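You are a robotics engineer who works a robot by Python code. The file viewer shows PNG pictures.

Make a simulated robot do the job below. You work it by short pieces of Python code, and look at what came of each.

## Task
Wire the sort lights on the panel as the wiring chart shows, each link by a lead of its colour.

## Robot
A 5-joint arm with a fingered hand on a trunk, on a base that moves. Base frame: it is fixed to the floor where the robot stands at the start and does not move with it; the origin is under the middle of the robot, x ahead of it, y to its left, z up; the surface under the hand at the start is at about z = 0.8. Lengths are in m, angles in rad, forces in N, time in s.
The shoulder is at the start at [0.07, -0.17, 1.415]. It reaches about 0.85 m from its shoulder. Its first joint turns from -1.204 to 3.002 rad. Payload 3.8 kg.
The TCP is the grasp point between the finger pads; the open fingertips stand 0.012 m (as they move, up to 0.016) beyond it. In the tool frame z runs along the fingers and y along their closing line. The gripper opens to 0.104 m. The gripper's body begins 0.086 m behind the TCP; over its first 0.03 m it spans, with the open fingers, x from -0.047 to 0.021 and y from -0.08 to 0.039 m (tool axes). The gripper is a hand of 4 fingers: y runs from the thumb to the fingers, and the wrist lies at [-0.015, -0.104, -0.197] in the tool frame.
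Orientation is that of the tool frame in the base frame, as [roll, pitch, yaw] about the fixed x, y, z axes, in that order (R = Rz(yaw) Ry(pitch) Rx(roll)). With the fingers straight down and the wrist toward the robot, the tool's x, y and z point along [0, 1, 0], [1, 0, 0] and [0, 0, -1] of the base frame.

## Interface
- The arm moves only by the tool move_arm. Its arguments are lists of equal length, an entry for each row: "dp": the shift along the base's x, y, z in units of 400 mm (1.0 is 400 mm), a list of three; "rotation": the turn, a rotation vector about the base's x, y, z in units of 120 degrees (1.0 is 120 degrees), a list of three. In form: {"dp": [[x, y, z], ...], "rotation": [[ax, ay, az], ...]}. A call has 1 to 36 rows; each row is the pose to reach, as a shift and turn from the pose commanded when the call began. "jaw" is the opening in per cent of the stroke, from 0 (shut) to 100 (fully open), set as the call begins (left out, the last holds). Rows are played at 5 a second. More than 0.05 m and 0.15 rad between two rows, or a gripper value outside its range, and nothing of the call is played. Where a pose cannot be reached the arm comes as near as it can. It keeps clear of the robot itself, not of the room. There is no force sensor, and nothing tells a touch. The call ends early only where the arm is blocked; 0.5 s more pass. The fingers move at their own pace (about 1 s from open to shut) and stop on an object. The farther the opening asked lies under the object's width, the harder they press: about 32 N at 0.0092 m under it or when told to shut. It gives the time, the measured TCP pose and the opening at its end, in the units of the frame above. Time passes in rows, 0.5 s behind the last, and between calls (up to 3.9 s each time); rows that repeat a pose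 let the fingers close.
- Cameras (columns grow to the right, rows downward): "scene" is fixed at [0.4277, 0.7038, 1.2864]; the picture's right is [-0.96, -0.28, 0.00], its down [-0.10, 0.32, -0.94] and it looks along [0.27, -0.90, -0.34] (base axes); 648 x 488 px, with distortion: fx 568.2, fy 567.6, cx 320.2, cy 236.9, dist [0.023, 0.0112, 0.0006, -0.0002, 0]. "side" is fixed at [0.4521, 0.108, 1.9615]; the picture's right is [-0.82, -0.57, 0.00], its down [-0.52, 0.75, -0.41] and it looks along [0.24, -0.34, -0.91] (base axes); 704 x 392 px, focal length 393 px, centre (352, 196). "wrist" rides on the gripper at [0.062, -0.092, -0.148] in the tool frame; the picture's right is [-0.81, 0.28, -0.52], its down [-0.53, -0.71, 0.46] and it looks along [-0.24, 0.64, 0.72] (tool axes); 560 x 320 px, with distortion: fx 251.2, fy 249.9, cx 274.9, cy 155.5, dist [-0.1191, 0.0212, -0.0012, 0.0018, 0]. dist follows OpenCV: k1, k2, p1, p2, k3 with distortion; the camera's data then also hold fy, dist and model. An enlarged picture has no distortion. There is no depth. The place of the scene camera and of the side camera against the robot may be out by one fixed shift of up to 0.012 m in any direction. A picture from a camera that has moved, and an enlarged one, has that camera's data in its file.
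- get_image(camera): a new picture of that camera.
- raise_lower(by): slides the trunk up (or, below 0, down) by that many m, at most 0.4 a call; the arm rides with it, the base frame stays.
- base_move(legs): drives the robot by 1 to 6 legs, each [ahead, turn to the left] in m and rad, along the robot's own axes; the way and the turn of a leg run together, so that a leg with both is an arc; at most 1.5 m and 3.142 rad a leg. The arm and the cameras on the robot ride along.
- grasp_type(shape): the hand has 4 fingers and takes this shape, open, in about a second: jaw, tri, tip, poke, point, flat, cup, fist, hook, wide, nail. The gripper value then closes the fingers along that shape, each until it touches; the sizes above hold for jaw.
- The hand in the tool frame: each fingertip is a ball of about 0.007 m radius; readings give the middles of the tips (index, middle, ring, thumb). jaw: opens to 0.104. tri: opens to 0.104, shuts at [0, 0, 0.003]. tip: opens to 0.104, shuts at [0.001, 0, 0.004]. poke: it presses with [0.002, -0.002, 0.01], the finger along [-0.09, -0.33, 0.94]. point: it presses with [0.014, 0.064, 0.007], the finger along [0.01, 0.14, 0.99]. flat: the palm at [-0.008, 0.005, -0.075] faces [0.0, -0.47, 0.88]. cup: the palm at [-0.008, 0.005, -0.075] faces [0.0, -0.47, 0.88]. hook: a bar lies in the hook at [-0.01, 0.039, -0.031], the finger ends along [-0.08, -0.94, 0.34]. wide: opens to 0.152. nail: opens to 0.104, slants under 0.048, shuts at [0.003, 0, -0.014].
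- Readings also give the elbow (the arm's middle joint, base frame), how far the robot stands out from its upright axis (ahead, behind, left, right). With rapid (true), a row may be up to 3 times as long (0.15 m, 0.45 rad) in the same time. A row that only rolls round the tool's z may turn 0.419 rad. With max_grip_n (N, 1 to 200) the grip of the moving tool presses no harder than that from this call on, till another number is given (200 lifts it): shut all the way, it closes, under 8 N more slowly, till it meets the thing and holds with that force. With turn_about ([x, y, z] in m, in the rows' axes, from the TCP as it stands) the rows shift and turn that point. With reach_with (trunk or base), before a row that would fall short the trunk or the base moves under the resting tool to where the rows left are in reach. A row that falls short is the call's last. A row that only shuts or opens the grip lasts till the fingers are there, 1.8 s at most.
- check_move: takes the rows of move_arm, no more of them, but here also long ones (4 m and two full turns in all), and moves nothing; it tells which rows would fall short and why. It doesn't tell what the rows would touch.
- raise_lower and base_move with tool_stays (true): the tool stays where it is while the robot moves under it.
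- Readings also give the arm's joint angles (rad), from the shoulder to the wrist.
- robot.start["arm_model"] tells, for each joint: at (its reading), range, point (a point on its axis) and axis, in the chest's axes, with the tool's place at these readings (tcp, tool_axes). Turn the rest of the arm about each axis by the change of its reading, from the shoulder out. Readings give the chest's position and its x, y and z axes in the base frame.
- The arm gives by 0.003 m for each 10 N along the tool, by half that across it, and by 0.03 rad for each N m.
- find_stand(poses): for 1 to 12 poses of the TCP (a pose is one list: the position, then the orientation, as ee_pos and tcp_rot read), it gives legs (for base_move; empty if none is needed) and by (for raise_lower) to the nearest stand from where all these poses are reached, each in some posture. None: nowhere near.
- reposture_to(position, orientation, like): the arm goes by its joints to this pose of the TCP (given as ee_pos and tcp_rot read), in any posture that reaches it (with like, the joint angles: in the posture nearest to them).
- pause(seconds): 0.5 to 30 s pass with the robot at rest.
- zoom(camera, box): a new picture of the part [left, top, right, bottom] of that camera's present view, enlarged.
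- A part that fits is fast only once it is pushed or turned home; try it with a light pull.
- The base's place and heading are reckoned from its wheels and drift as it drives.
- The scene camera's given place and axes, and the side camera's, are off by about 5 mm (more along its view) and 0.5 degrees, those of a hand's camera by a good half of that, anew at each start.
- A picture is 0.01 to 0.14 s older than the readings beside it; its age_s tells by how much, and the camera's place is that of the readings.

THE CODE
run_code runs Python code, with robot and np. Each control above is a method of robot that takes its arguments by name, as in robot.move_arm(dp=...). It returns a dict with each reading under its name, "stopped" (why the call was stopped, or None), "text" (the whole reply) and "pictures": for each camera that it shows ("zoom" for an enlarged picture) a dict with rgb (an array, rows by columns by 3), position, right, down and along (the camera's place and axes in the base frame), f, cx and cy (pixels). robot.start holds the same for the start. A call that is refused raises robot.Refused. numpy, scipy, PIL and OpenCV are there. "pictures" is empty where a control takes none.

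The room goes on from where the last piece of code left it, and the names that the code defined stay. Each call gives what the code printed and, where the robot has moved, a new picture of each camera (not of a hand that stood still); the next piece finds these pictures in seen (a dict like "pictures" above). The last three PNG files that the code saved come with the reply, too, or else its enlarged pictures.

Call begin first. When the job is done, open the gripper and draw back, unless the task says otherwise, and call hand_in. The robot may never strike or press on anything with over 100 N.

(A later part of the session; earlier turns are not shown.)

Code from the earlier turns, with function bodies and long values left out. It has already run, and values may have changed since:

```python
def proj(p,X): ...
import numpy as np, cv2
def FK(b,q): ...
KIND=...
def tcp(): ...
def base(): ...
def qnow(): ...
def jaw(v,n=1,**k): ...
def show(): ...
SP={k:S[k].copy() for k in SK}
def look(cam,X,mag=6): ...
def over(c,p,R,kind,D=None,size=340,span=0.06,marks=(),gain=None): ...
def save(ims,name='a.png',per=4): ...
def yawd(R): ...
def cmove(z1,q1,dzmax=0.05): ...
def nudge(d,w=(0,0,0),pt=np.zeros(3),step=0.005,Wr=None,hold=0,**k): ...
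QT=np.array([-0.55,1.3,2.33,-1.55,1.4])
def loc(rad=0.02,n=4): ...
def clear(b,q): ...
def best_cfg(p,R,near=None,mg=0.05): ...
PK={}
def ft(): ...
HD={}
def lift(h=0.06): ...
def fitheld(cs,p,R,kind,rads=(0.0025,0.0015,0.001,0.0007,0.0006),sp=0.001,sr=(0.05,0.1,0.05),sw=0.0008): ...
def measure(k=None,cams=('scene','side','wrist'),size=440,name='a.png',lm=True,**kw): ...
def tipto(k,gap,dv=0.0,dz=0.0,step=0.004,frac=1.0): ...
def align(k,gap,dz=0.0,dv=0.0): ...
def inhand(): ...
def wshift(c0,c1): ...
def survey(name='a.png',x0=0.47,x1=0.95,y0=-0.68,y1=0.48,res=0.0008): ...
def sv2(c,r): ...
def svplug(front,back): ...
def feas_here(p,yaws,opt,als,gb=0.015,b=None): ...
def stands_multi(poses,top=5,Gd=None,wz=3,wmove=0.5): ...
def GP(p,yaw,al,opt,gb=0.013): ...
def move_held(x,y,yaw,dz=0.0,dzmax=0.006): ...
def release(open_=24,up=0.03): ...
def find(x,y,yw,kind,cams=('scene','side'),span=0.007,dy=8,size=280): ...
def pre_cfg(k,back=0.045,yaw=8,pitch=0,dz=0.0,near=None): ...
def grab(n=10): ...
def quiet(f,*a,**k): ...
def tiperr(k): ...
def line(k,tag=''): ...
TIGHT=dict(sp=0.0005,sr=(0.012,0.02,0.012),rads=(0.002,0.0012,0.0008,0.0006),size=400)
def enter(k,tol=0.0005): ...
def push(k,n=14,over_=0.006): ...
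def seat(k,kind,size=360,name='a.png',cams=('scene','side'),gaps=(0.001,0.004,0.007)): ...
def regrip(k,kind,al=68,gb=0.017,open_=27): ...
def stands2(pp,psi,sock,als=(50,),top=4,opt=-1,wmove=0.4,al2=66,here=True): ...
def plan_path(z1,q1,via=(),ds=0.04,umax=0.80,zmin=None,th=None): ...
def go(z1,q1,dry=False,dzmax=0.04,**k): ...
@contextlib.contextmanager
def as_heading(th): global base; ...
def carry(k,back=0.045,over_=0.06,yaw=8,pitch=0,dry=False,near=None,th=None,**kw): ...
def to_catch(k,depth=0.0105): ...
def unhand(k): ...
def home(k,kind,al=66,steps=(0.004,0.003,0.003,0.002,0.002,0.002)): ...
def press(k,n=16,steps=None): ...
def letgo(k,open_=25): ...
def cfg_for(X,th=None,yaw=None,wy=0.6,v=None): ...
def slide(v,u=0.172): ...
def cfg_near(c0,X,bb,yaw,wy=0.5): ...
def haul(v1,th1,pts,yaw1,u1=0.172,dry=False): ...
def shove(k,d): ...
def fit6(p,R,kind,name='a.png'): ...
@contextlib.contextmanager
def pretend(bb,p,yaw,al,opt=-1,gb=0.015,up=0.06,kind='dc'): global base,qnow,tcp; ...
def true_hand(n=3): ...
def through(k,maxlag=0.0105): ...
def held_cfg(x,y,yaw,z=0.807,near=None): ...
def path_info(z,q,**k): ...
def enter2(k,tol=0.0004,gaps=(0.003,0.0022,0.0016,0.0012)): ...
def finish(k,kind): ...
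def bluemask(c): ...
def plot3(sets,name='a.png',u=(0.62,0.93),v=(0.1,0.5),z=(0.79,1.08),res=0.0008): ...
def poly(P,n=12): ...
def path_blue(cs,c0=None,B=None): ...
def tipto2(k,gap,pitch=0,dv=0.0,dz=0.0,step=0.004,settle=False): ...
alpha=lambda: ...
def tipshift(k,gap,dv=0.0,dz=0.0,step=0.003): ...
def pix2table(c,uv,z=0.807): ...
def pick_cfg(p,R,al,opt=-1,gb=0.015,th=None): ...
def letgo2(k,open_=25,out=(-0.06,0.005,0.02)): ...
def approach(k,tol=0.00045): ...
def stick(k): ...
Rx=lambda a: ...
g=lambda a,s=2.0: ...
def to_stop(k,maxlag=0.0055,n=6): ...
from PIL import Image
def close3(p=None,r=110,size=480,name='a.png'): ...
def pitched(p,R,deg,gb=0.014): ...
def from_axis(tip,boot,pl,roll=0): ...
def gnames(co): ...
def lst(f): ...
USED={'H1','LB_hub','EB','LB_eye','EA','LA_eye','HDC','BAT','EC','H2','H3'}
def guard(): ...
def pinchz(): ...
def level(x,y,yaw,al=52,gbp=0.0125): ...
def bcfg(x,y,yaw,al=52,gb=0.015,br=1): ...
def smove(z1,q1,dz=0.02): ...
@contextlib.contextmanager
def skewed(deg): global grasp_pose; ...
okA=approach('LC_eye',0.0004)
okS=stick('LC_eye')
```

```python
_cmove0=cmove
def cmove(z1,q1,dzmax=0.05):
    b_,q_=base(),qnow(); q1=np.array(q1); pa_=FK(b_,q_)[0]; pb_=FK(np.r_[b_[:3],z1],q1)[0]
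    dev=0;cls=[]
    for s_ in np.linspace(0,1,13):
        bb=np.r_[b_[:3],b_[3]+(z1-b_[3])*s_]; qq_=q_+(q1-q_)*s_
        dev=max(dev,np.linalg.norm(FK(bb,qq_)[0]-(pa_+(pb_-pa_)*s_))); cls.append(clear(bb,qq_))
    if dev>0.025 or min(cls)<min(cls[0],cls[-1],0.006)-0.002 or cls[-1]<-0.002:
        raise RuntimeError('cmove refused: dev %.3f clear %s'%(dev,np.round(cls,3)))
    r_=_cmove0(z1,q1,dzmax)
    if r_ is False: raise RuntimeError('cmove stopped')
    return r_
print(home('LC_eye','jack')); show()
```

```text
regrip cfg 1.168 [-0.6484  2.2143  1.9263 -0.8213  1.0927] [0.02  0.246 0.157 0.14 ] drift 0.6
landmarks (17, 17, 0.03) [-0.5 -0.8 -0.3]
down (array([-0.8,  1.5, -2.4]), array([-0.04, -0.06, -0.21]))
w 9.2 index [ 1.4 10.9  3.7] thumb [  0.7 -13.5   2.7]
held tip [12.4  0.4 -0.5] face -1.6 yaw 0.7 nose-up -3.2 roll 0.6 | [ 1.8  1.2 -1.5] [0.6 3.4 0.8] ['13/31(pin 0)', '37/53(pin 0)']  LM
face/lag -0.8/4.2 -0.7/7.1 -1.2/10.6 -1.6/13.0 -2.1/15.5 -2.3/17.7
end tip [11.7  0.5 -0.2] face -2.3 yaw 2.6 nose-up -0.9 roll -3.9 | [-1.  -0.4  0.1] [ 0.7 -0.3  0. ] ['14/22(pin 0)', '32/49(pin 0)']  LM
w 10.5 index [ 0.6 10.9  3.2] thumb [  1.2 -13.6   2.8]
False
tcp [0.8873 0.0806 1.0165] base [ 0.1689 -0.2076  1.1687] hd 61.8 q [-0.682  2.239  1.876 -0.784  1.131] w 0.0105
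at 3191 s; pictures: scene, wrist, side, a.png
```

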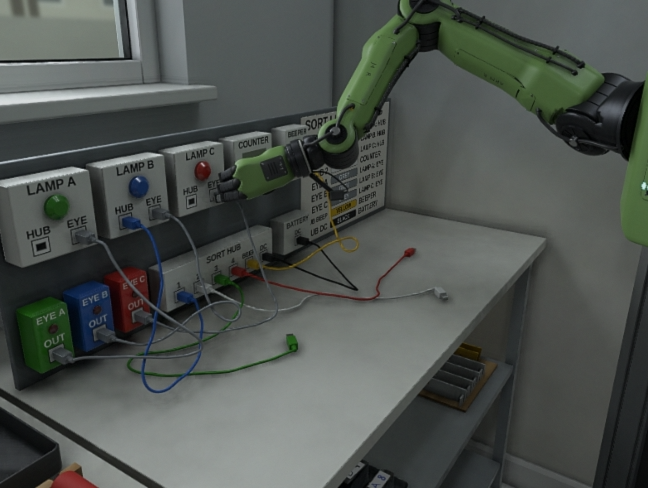

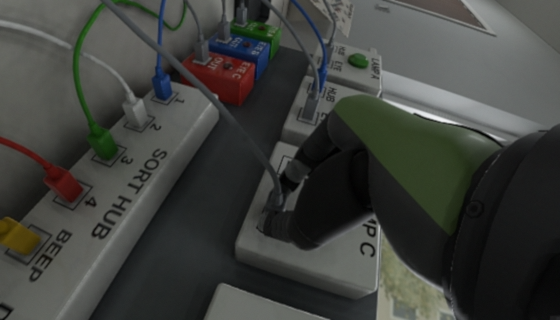

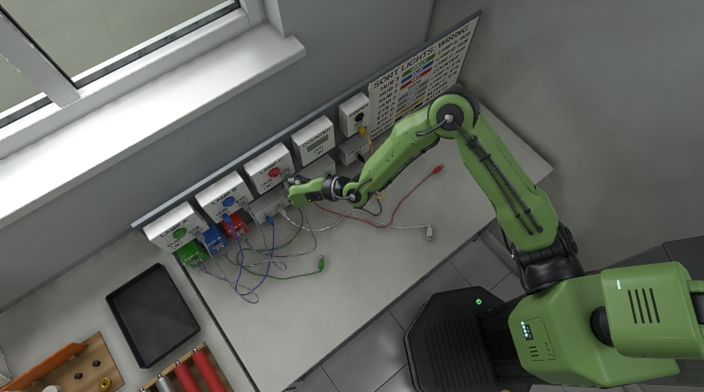

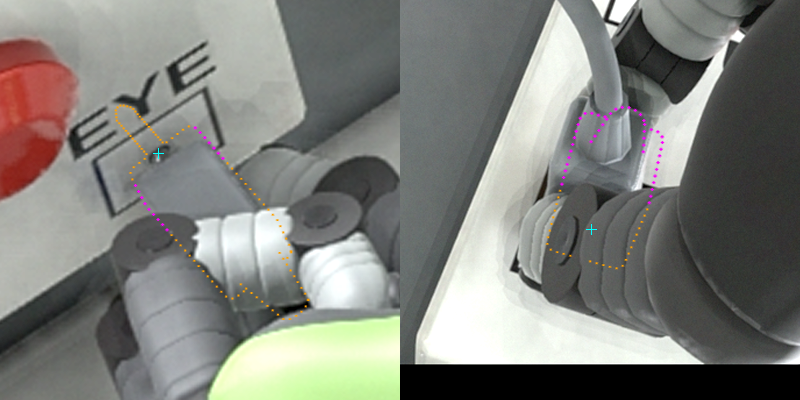

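```python
print(HD['cmd'],tiperr('LC_eye'))
lst(press)
nudge(np.array([-0.007,0.001,0.0005]),step=0.002); show()
nudge(np.array([-0.007,0.001,0.0005]),step=0.002); show()
unhand('LC_eye')
_=seat('LC_eye','jack',cams=('scene','side','wrist')); show()
```

```text
0.029378728201342783 [ 0.0117  0.0005 -0.0002]

3: grab + NULL n call pop_top quiet + NULL measure k build_tuple 'axis' SP k binary_subscr build_map LOOSE dict_merge call_function_ex pop_top line + NULL k 'held' call pop_top tiperr + NULL k call 0 binary_subscr HD 'cmd' store_subscr DIM HD 'kind' binary_subscr binary_subscr 'pl' binary_subscr =>pl build_list =>hist 
4: range + NULL 10 call get_iter extended_arg to L8 =>i 
5: HD 'cmd' binary_subscr tiperr + NULL k call 0 binary_subscr - lag, lag 0.002 bool(<) to L2 0.005 to L4 lag 0.009 bool(<) to L3 0.003 to L4 0.002 =>d 
6: Rot from_matrix + NULL|self held + NULL call 1 binary_subscr call as_euler + NULL|self 'ZYX' call unpack_sequence y_, p_ =>_ nudge + NULL d -0.15 d * np clip + NULL|self 0.02 y_ * -0.001 0.001 call + 0.1 d * np clip + NULL|self -0.02 p_ * -0.001 0.001 call + build_list HD 'P' binary_subscr 0.002 1 ('pt', 'step', 'hold') call_kw pop_top 
7: HD 'cmd' copy copy binary_subscr d += swap swap store_subscr quiet + NULL measure k build_tuple 'axis' SP k binary_subscr build_map LOOSE dict_merge call_function_ex pop_top tiperr + NULL k call =>e HD 'cmd' binary_subscr e 0 binary_subscr - =>lag np array + NULL|self ST 'fingertips' binary_subscr call T, hist append + NULL|self '%.1f/%.1f' e 0 binary_subscr pl - 1000.0 * lag 1000.0 * build_tuple % call pop_top 
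8: max + NULL abs + NULL T (0, 0) binary_subscr call abs + NULL T (3, 0) binary_subscr call call 0.008 bool(>) to L5 print + NULL 'fingers give' call pop_top pop_top to L9 
9: e 0 binary_subscr pl 0.0016 - bool(>) to L6 lag 0.0115 bool(>) to L7 lag 0.016 bool(>) to L7 extended_arg to L1 pop_top to L9 
4: end_for pop_top 
10: print + NULL 'face/lag' ' ' join + NULL|self hist call call pop_top line + NULL k 'end' call pop_top print + NULL ft + NULL call call pop_top None
tcp [0.8867 0.0808 1.0168] base [ 0.1714 -0.2073  1.1678] hd 61.8 q [-0.679  2.239  1.887 -0.799  1.129] w 0.0104
tcp [0.8874 0.0804 1.0163] base [ 0.174  -0.2072  1.1684] hd 61.8 q [-0.674  2.241  1.901 -0.812  1.127] w 0.0101
LC_eye face [-4.6  0.  -0.5] yaw -0.0 nose-up 2.1 roll -3.4 ['98/113(pin 0)', '12/15(pin 0)', '81/101(pin 0)']
tcp [0.876  0.0815 1.0472] base [ 0.1753 -0.2074  1.1862] hd 61.8 q [-0.62   2.215  1.955 -0.836  1.079] w 0.0277
at 3197 s; pictures: scene, wrist, side, a.png
```

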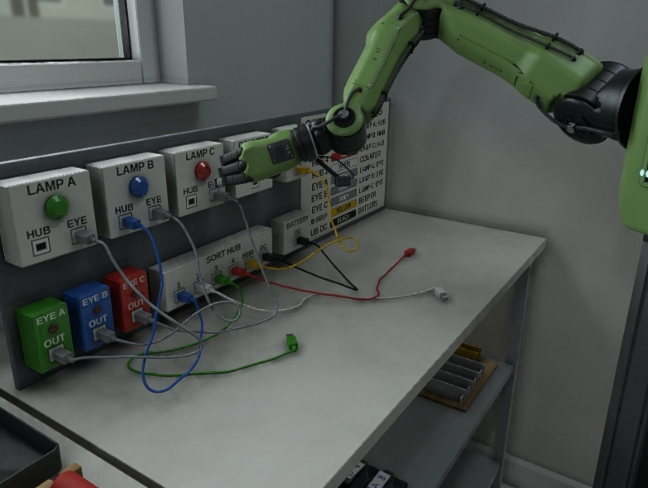

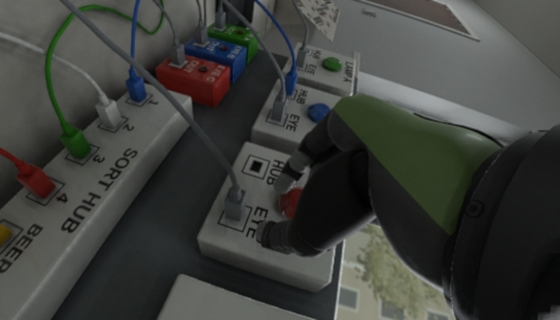

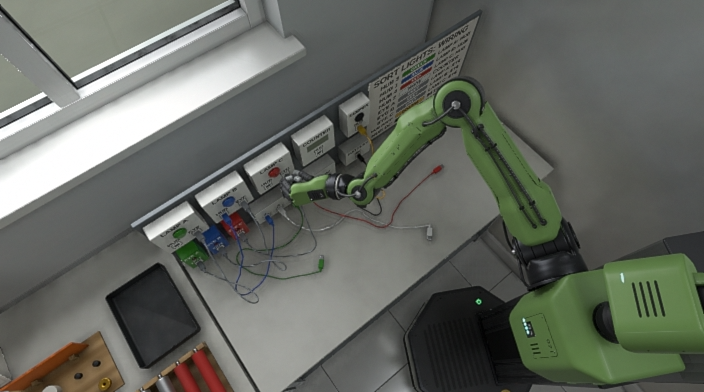

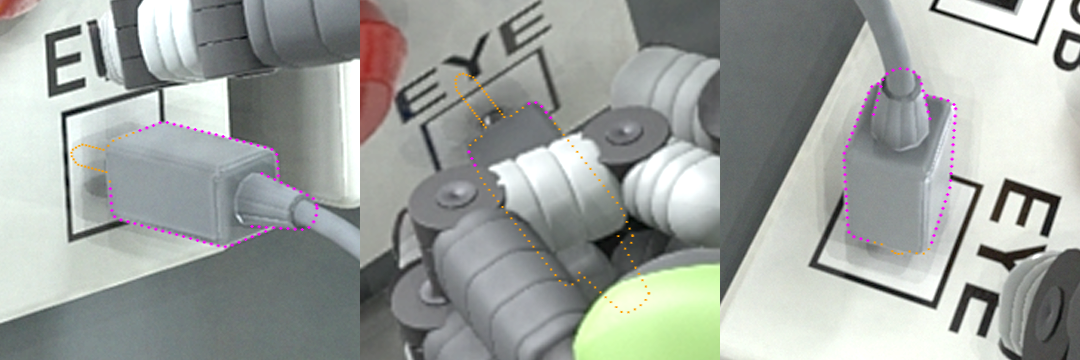

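```python
def regrip2(k,kind,al=66):
    regrip(k,kind,al)
    for i_ in range(3):
        t_=true_hand()
        if t_ is not None and t_[2][0]>=3: PK['off']=t_[0]
        e_=PK['gp']+np.array([0,0,0.0004])-tcp()[0]-PK['off']
        print('err',np.round(e_*1000,1))
        if np.abs(e_[1:]).max()<0.0007 and abs(e_[0])<0.0015: break
        nudge(e_*np.array([0.7,0.9,0.9]),step=0.002)
regrip2('LC_eye','jack')
grab(16)
measure('LC_eye',axis=SP['LC_eye'],**TIGHT); show()
```

```text
regrip cfg 1.168 [-0.6529  2.2214  1.9218 -0.8194  1.1007] [0.019 0.247 0.157 0.139] drift 0.6
landmarks (17, 17, 0.04) [ 0.5 -0.6  1.1]
down (array([-0. , -1.1,  0.1]), array([ 0.22, -0.06, -0.2 ]))
err [ 0.4 -0.4  1.4]
err [ 0.2 -0.4  0.6]
w 11.6 index [ 2.  11.6  4.2] thumb [  0.4 -11.6   3. ]
landmarks (19, 19, 0.03) off [-0.4 -1.2 -0.1] [-0.17 -0.2  -0.06]
moved in hand [-0.1  1.  -0.7] [-0.6 -0.9 -0.5] ['10/15(pin 0)', '15/27(pin 0)', '41/76(pin 0)'] wrist off [0.  0.2 0. ]
tip-socket (u,v,z) mm [9.8 0.2 0.1] face [-4.2  0.4 -0.1] yaw -0.6 nose-up 1.1 roll -0.7
tcp [0.8832 0.0797 1.0192] base [ 0.1762 -0.2095  1.1677] hd 61.8 q [-0.651  2.224  1.922 -0.824  1.105] w 0.0116
at 3206 s; pictures: scene, wrist, side, a.png
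```

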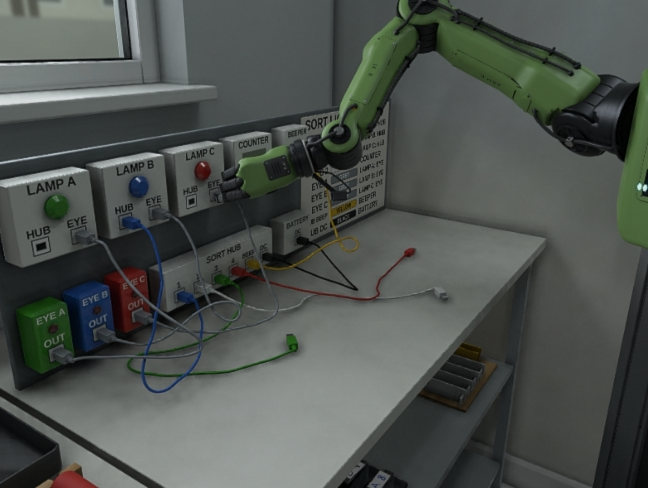

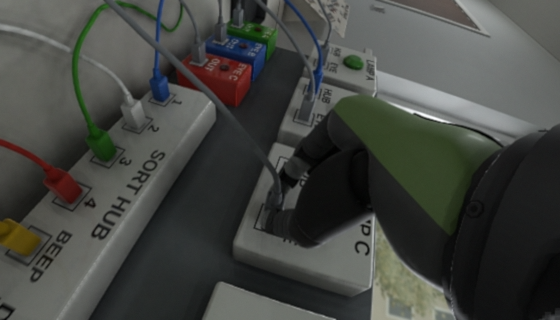

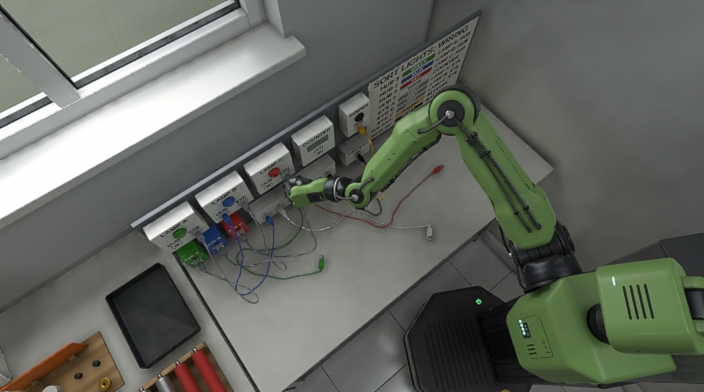

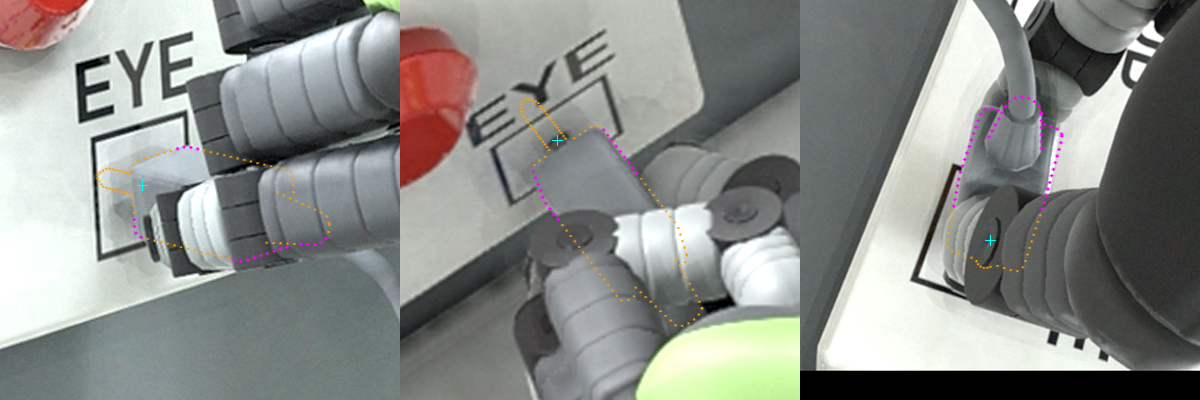

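```python
def gapview(k,size=300):
    cc=look('side',SP[k],6); uv=proj(cc,SP[k]-np.array([0.004,0,0])); x_,y_=int(uv[0]),int(uv[1])
    return np.array(Image.fromarray(g(cc['rgb'][y_-45:y_+45,x_-45:x_+45],2.2)).resize((size,size),Image.LANCZOS))
def push3(k,steps=(0.003,0.003,0.003,0.002,0.002,0.002,0.002),need=0.0045,maxlag=0.0115):
    t0=tcp()[0].copy(); cmd=0; ims_=[gapview(k)]
    for d_ in steps:
        e_=tcp()[0]-t0
        nudge(np.array([d_,-0.15*d_-np.clip(e_[1],-0.001,0.001),0.1*d_-np.clip(e_[2],-0.001,0.001)]),pt=HD['P'],step=0.002,hold=1); cmd+=d_
        e_=tcp()[0]-t0; print('cmd %.1f moved %s lag %.1f'%(cmd*1e3,np.round(e_*1e3,1),(cmd-e_[0])*1e3),ft()); ims_.append(gapview(k))
        if cmd-e_[0]>maxlag: break
    HD['lag']=cmd-e_[0]
    while len(ims_)%4: ims_.append(np.zeros_like(ims_[0]))
    save(ims_,'a.png',4)
push3('LC_eye')
```

```text
cmd 3.0 moved [ 0.8 -1.5 -0.9] lag 2.2 w 11.6 index [ 2.  11.6  4.2] thumb [  0.4 -11.6   3. ]
cmd 6.0 moved [-0.2 -0.6  0.2] lag 6.2 w 12.2 index [ 1.9 12.   2.9] thumb [  0.8 -12.2   3. ]
cmd 9.0 moved [ 1.7 -0.8  1.5] lag 7.3 w 12.7 index [ 1.9 12.   2.9] thumb [  2.7 -12.4   3.1]
cmd 11.0 moved [2.2 0.6 1.6] lag 8.8 w 13.0 index [ 3.  11.4  2.6] thumb [  3.1 -13.1   2.7]
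cmd 13.0 moved [2.6 0.5 1.3] lag 10.4 w 13.4 index [ 1.3 10.8  3.4] thumb [  3.1 -13.1   2.7]
cmd 15.0 moved [ 2.9 -1.2 -1. ] lag 12.1 w 13.3 index [ 1.3 10.8  3.4] thumb [  2.5 -11.9   3.3]
at 3210 s; pictures: scene, wrist, side, a.png
```

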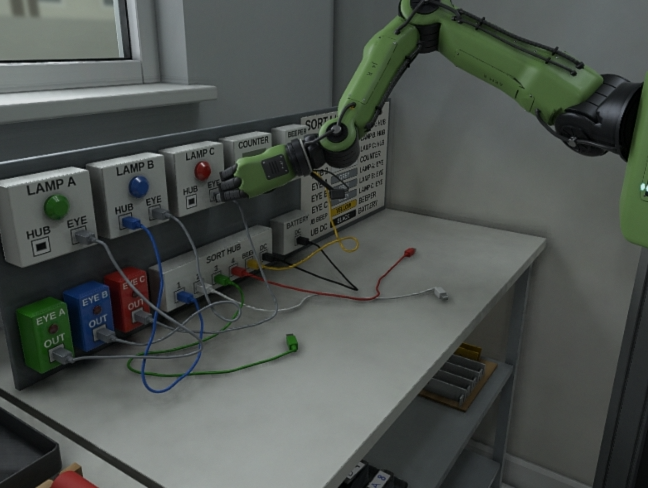

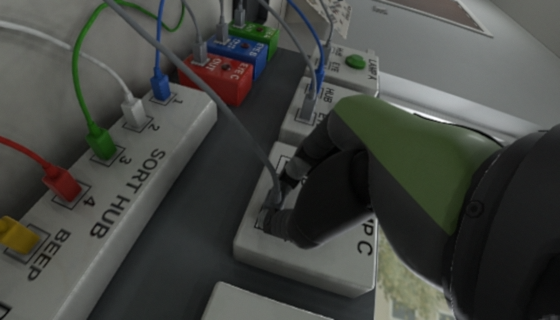

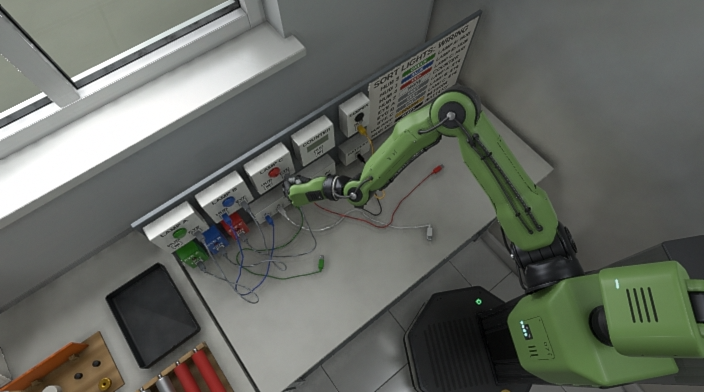

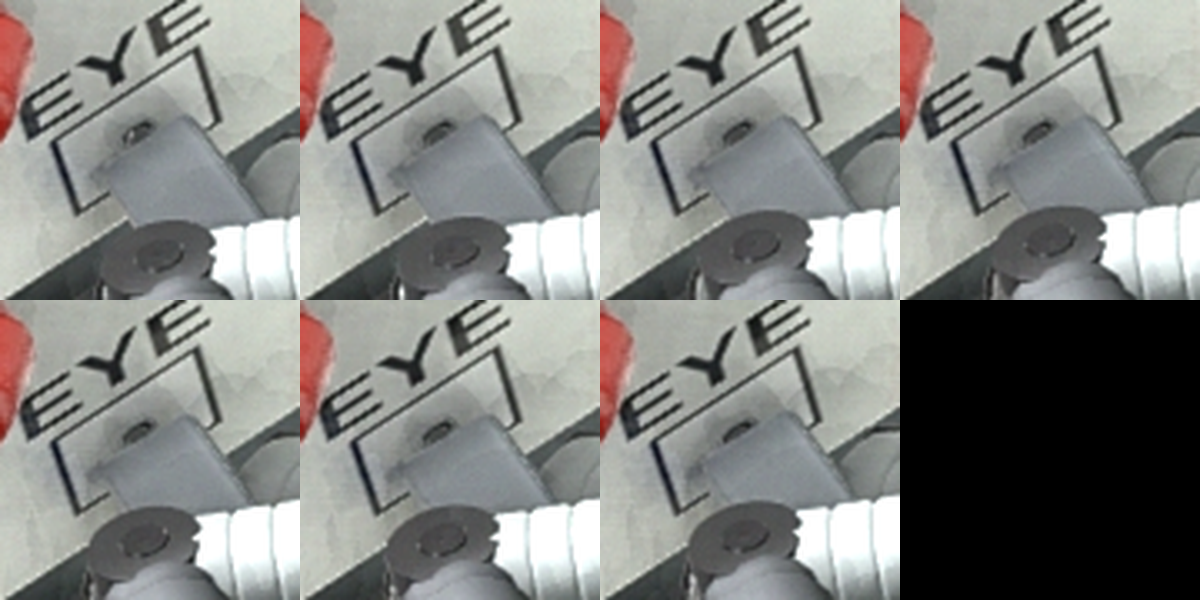

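```python
cc=look('scene',SP['LC_eye']+np.array([-0.02,0.01,0.025]),6); Image.fromarray(g(cc['rgb'])).save('b.png')
t0=tcp()[0].copy(); ims=[gapview('LC_eye')]
for dv,dz in [(0.001,0.0005),(0.001,0.001),(0,0.001),(-0.001,0.0005),(-0.0005,-0.001),(0,-0.0015),(0.001,-0.001)]:
    nudge(np.array([0,dv,dz]),pt=HD['P'],step=0.002,hold=1)
    print(np.round((tcp()[0]-t0)*1e3,1),base()[0],ft()); ims.append(gapview('LC_eye'))
save(ims,'a.png',4)
```

```text
[1.6 1.1 0.3] 0.1715306011881399 w 13.3 index [ 1.3 10.8  3.4] thumb [  2.5 -11.9   3.3]
[1.5 1.8 1.2] 0.17131682329107278 w 13.4 index [ 1.3 10.8  3.4] thumb [  1.8 -13.4   3.5]
[1.6 1.8 1.3] 0.17150574870440705 w 13.4 index [ 1.3 10.8  3.4] thumb [  1.8 -13.4   3.5]
[3.9 1.8 2.3] 0.1718020461548601 w 13.4 index [ 1.3 10.8  3.4] thumb [  1.8 -13.4   3.5]
[4.  1.6 2.2] 0.1719581569822741 w 13.4 index [ 1.3 10.8  3.4] thumb [  1.8 -13.4   3.5]
[2.4 0.1 1.1] 0.17158030615560557 w 13.4 index [ 1.3 10.8  3.4] thumb [  1.8 -13.4   3.5]
[2.4 0.3 0.9] 0.17188359953107557 w 13.4 index [ 1.3 10.8  3.4] thumb [  1.8 -13.4   3.5]
at 3214 s; pictures: scene, wrist, side, b.png, a.png
```

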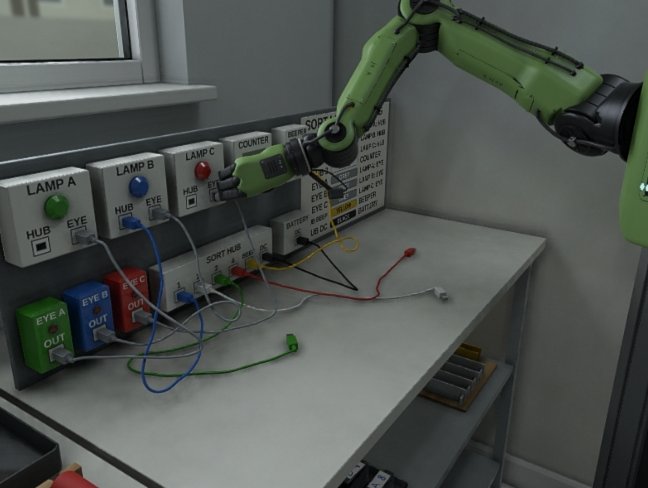

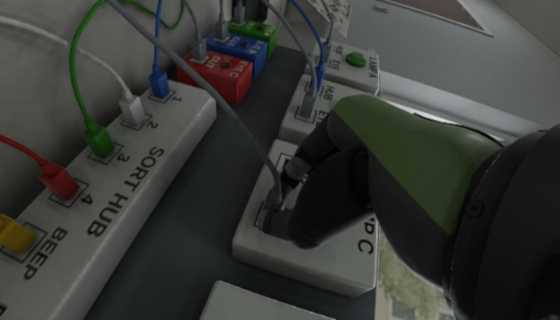

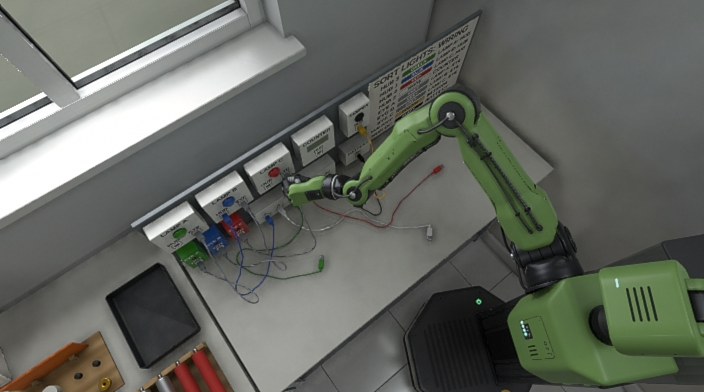

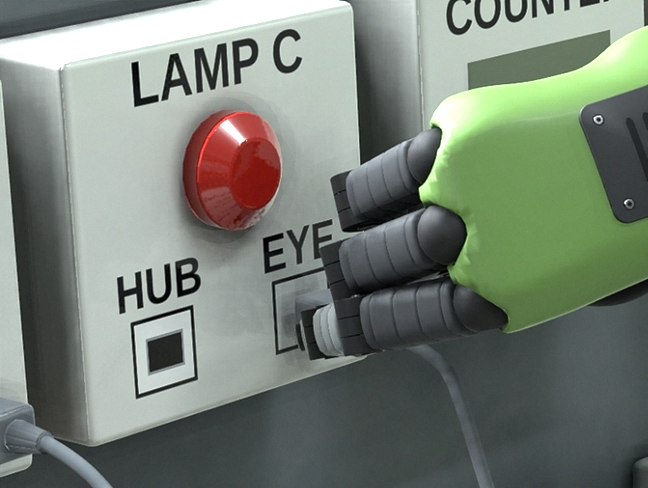

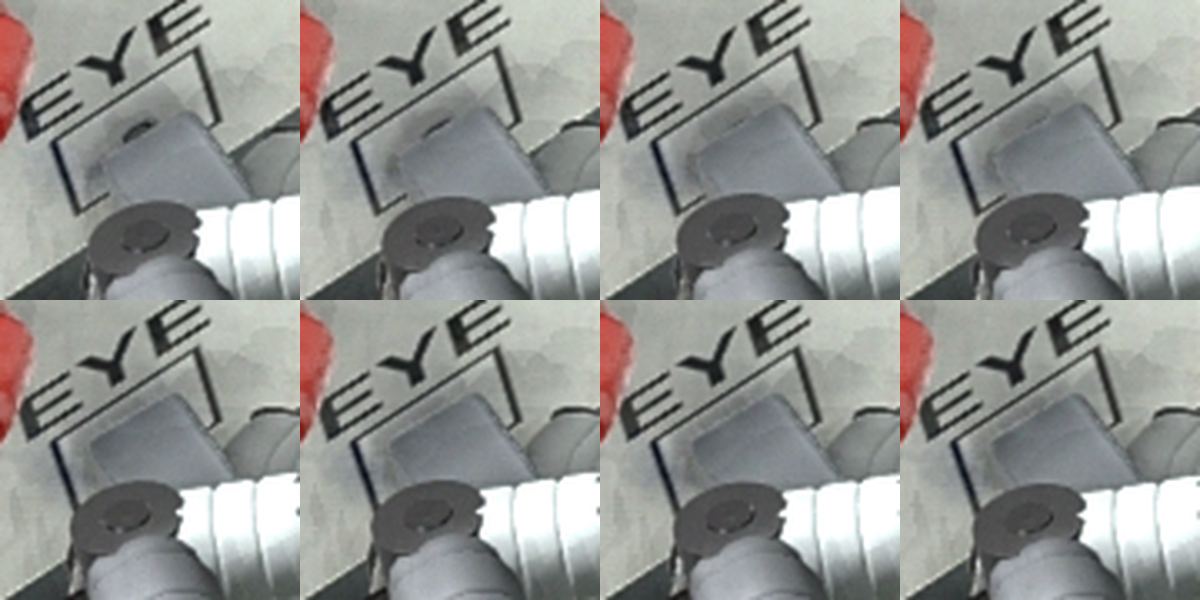

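```python
def off_and_seat(k,kind,lag,out=(-0.05,-0.02,0.01)):
    nudge(np.array([-lag,0.15*lag,-0.1*lag]),pt=HD['P'],step=0.002)
    jaw(24,4); nudge(np.array([-0.01,0,0.014]),step=0.006); lift(0.03); nudge(np.array(out),step=0.01); USED.add(k)
    _=seat(k,kind,cams=('scene','side','wrist')); show()
off_and_seat('LC_eye','jack',0.006)
```

```text
LC_eye face [-0.8  0.1 -0.1] yaw -1.3 nose-up 1.1 roll 2.5 ['94/115(pin 0)', '65/107(pin 0)', '36/77(pin 0)']
tcp [0.8299 0.0627 1.0709] base [ 0.176  -0.2075  1.1964] hd 61.8 q [-0.487  2.075  2.164 -0.995  0.911] w 0.0244
at 3221 s; pictures: scene, wrist, side, a.png
```

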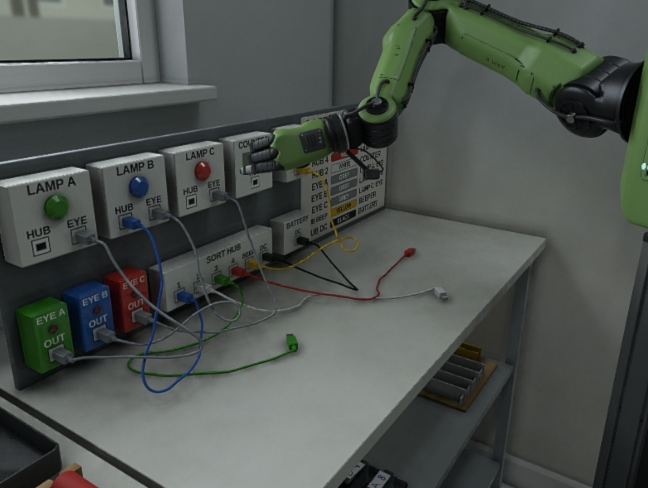

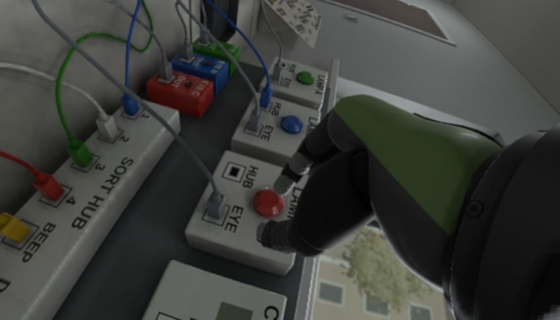

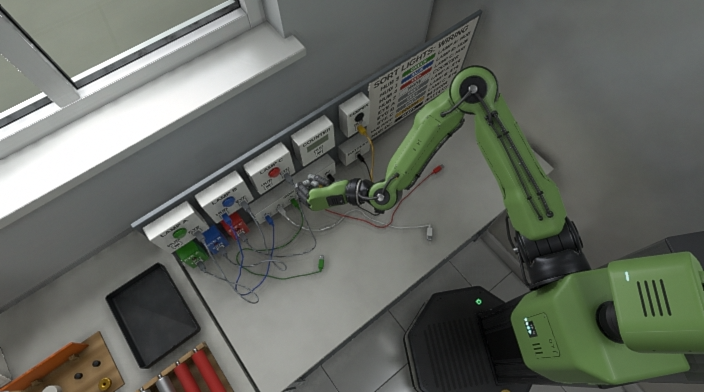

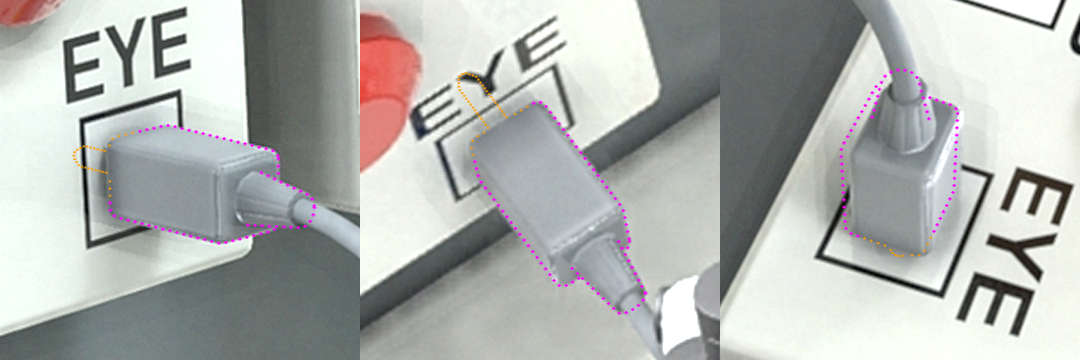

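```python
allims=[]
for k_ in ('LC_eye','LB_eye','LA_eye'):
    allims+=seat(k_,KIND[k_],size=360,cams=('scene','side'),name='t.png')
save(allims[0::2]+allims[1::2],'a.png',3)
```

```text
LC_eye face [-0.8  0.1 -0.1] yaw -1.2 nose-up 1.1 roll 2.7 ['95/112(pin 0)', '69/109(pin 0)']
LB_eye face [-0.8  0.2  0.1] yaw -0.5 nose-up 0.0 roll 2.5 ['75/109(pin 0)', '88/124(pin 0)']
LA_eye face [-1.3  0.  -0.1] yaw 0.5 nose-up 1.1 roll -9.6 ['80/112(pin 0)', '107/125(pin 0)']
at 3221 s; pictures: t.png, a.png
```

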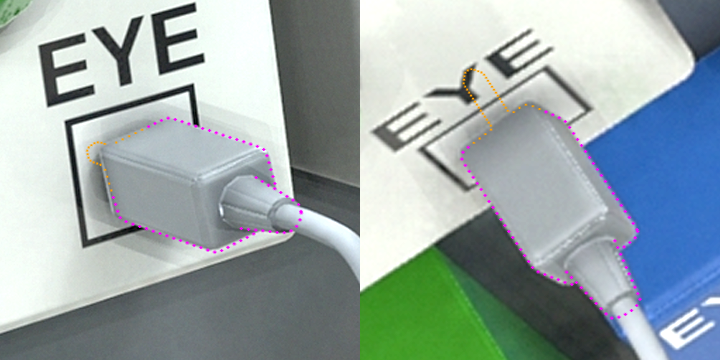

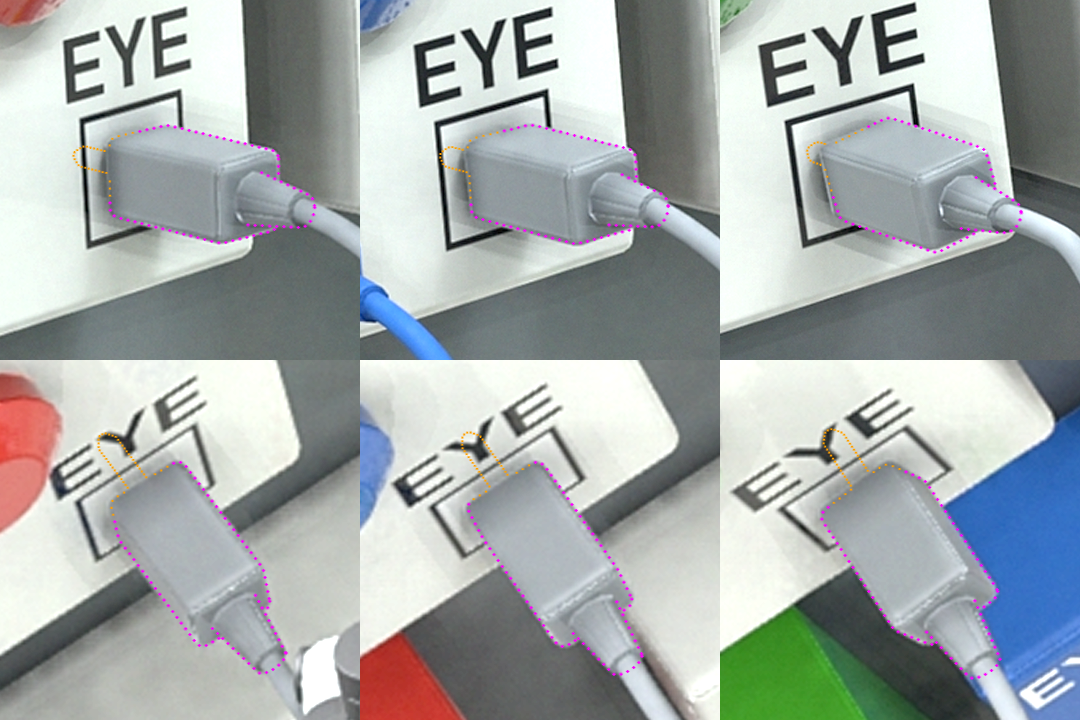

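```python
def flushview(k,kind,roll=0,size=440,gap=0.0003):
    p_=SP[k]-np.array([gap,0,0]); R_=Rx(np.radians(roll))
    return [over(look(cam,p_,6),p_,R_,kind,size=size,span=0.055) for cam in ('scene','side')]
allims=[]
for k_,rl in (('LC_eye',2.5),('LB_eye',2.5),('LA_eye',-9.6)):
    _=seat(k_,KIND[k_],size=360,cams=('scene','side'),name='t.png',gaps=(0.0,))
    allims+=flushview(k_,'jack',rl)
save(allims[0::2]+allims[1::2],'a.png',3)
```

```text
LC_eye face [-0.7  0.1 -0.1] yaw -1.2 nose-up 1.1 roll 2.7 ['96/114(pin 0)', '70/107(pin 0)']
LB_eye face [-0.8  0.2  0.1] yaw -0.5 nose-up 0.1 roll 2.6 ['73/109(pin 0)', '85/124(pin 0)']
LA_eye face [-1.3  0.  -0.1] yaw 0.5 nose-up 1.1 roll -9.6 ['80/112(pin 0)', '107/126(pin 0)']
at 3221 s; pictures: t.png, a.png
```

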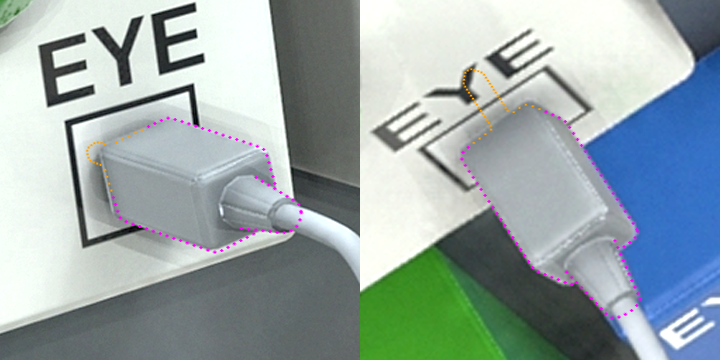

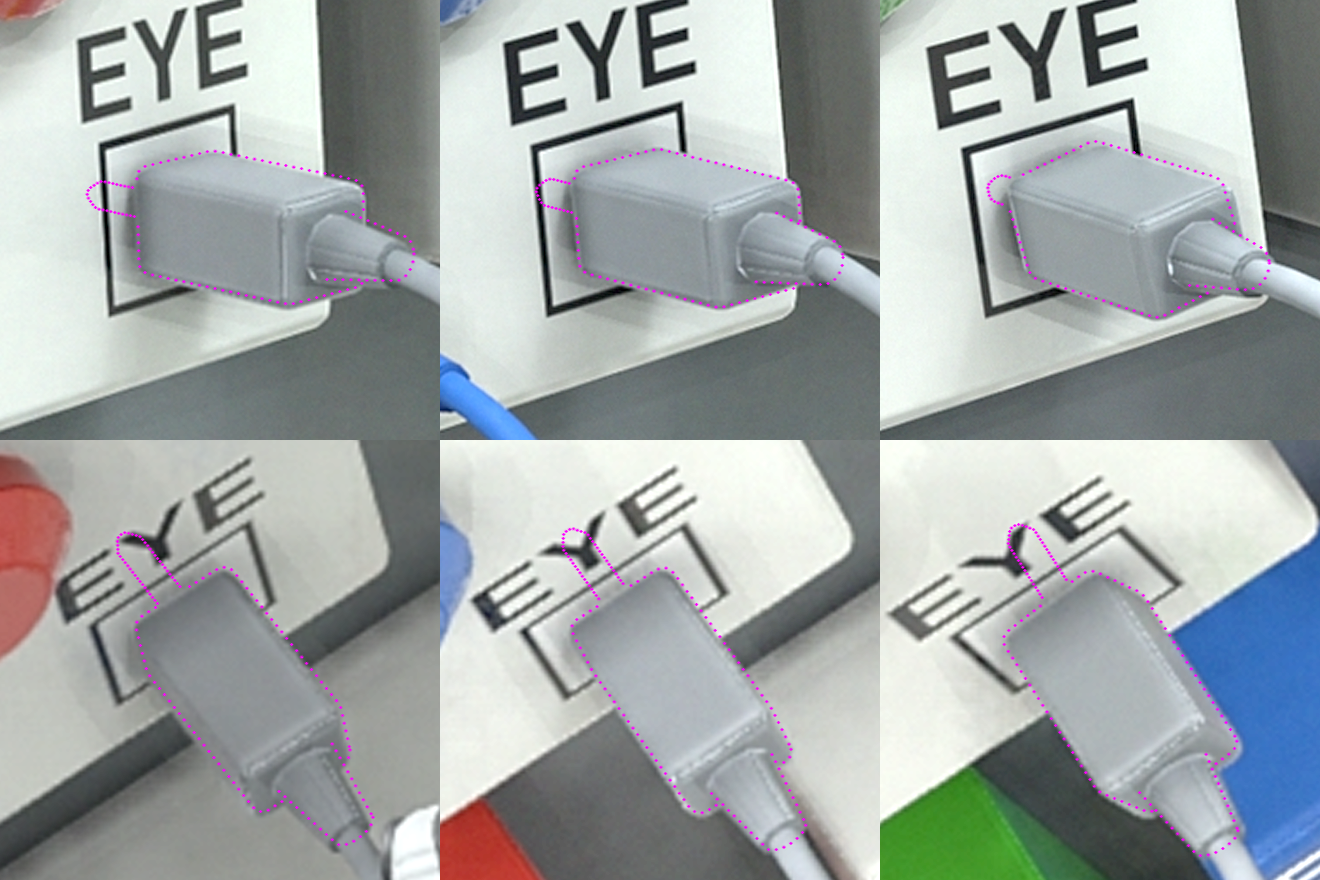

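```python
assert go(1.42,QT,via=[(0.76,0.02,1.09)])
loc(0.01)
survey('b.png',0.47,0.95,-0.2,0.48,0.0005)
c=look('scene',np.array([0.77,0.22,0.86]),2.2); Image.fromarray(g(c['rgb'])).resize((1296,976),Image.LANCZOS).save('a.png')
```

```text
loc (12, 12, 0.04) shift [-0.3  0.3 -0.4] [-0.22 -0.05 -0.08]
at 3239 s; pictures: scene, wrist, side, b.png, a.png
```

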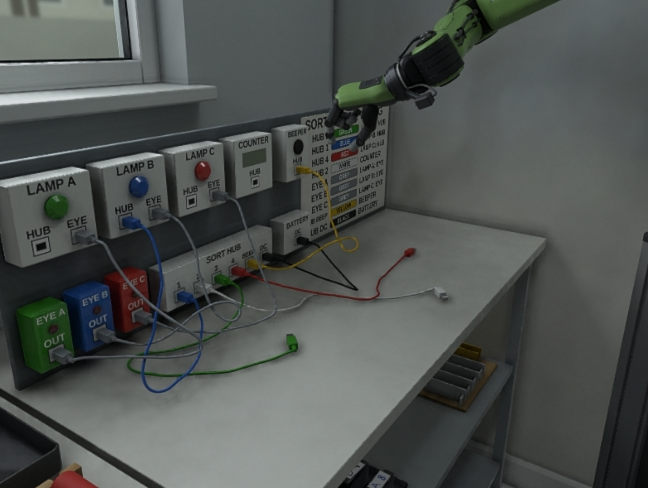

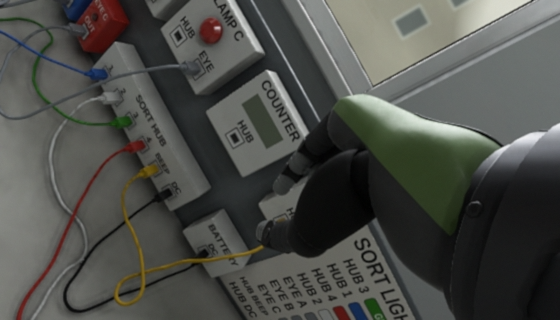

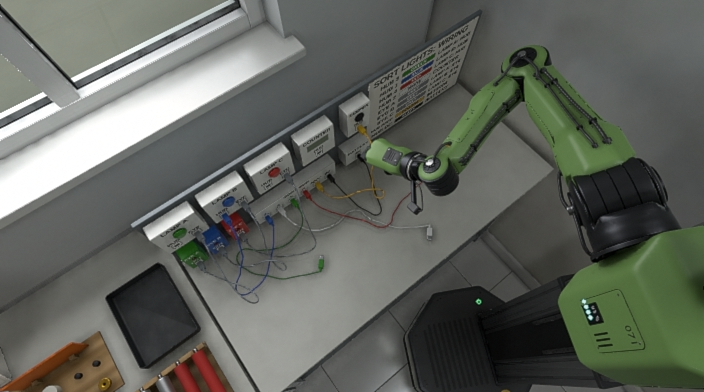

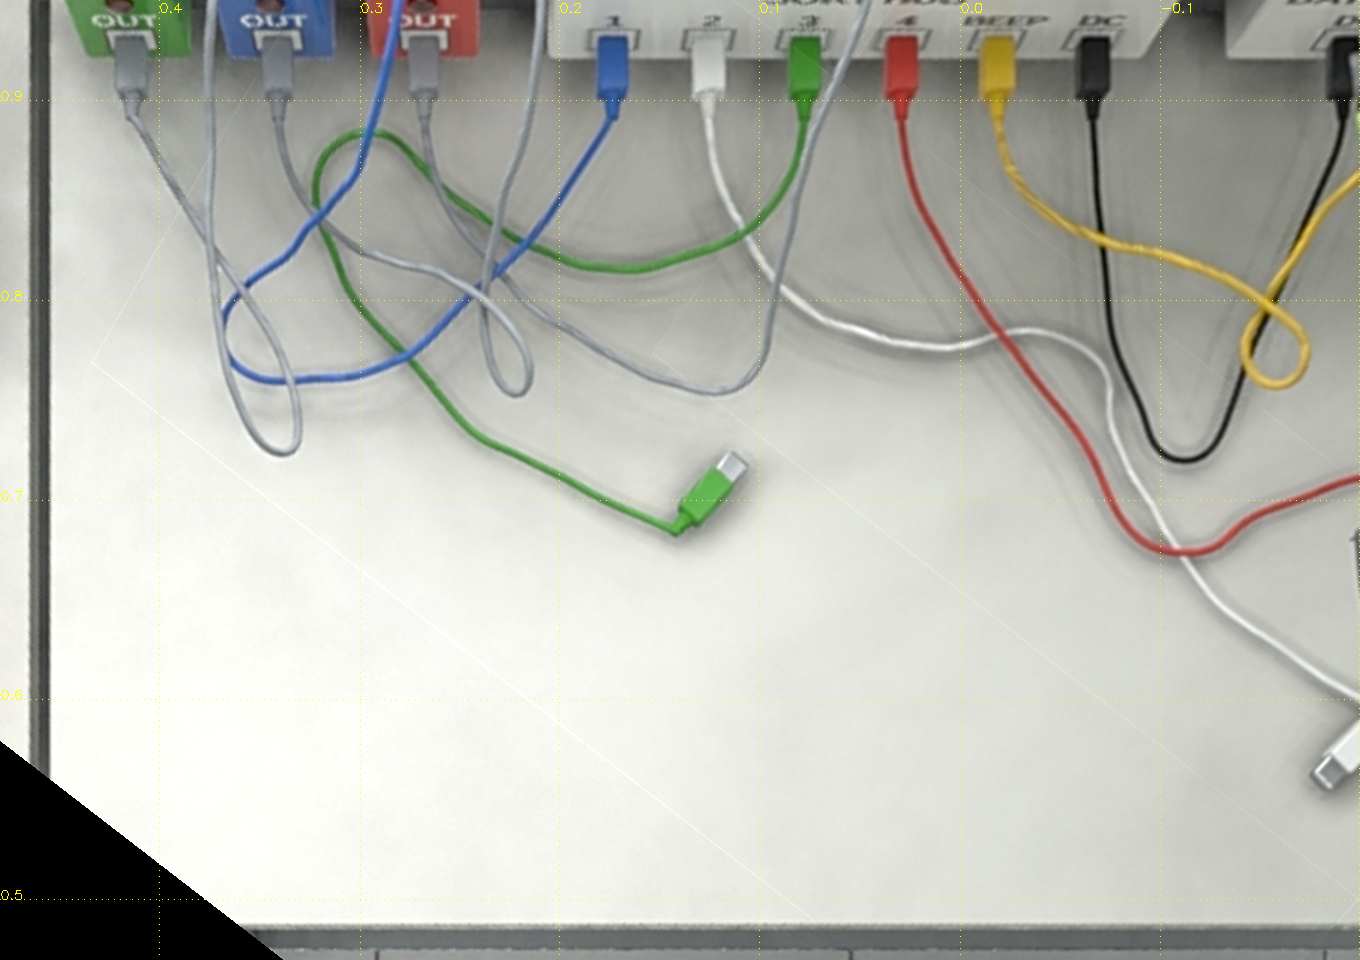

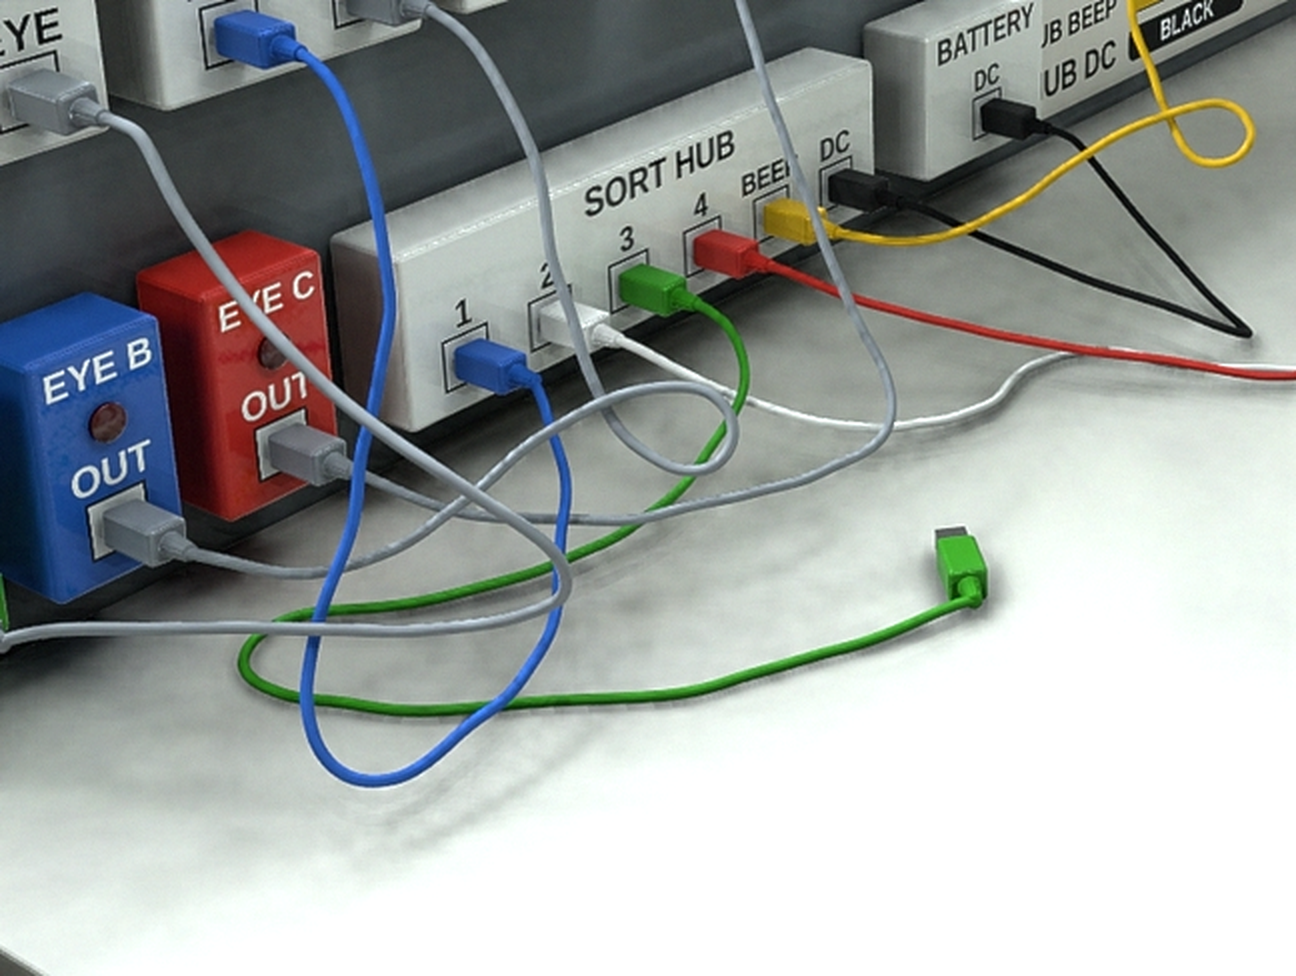

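```python
r_=svplug((724,475),(690,518)); print(r_)
p,R,ims=find(r_[0],r_[1],r_[2],'usb',cams=('scene','side'),span=0.008,dy=10,size=400)
save(ims,'a.png',3); gr,Rgr=p,R
stands2(gr,np.radians(yawd(Rgr)),'LA_hub',als=(50,),top=6)
```

```text
(np.float64(0.7124999999999999), np.float64(0.118), np.float64(-38.33334010909862))
plug [0.7104 0.1187 0.807 ] -42.5 [0.68, 0.54]
2.26 al 50 at 0.130 0.00 pick 75 z 1.16 q [-0.67  1.28  2.27 -1.73  0.97] | plug 75 z 1.27 q [-0.97  2.2   1.34 -0.3   1.51] drift 1.2 | z2 1.21
2.35 al 50 at 0.130 0.03 pick 70 z 1.14 q [-0.66  1.31  2.34 -1.73  0.93] | plug 70 z 1.25 q [-0.93  2.27  1.41 -0.3   1.5 ] drift 1.2 | z2 1.19
2.53 al 50 at 0.130 -0.03 pick 85 z 1.21 q [-0.84  1.27  2.12 -1.65  1.2 ] | plug 85 z 1.30 q [-0.97  1.98  1.26 -0.3   1.42] drift 1.6 | z2 1.23
2.71 al 50 at 0.130 0.06 pick 65 z 1.12 q [-0.63  1.33  2.39 -1.72  0.88] | plug 65 z 1.23 q [-0.88  2.33  1.46 -0.28  1.5 ] drift 1.1 | z2 1.17
2.72 al 50 at 0.175 0.00 pick 85 z 1.19 q [-0.99  1.33  2.32 -1.81  1.35] | plug 80 z 1.32 q [-0.94  2.05  1.51 -0.5   1.41] drift 0.9 | z2 1.24
2.80 al 50 at 0.175 0.03 pick 80 z 1.17 q [-1.02  1.4   2.38 -1.82  1.37] | plug 75 z 1.30 q [-0.91  2.1   1.59 -0.51  1.4 ] drift 0.8 | z2 1.22
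at 3239 s; pictures: a.png
```

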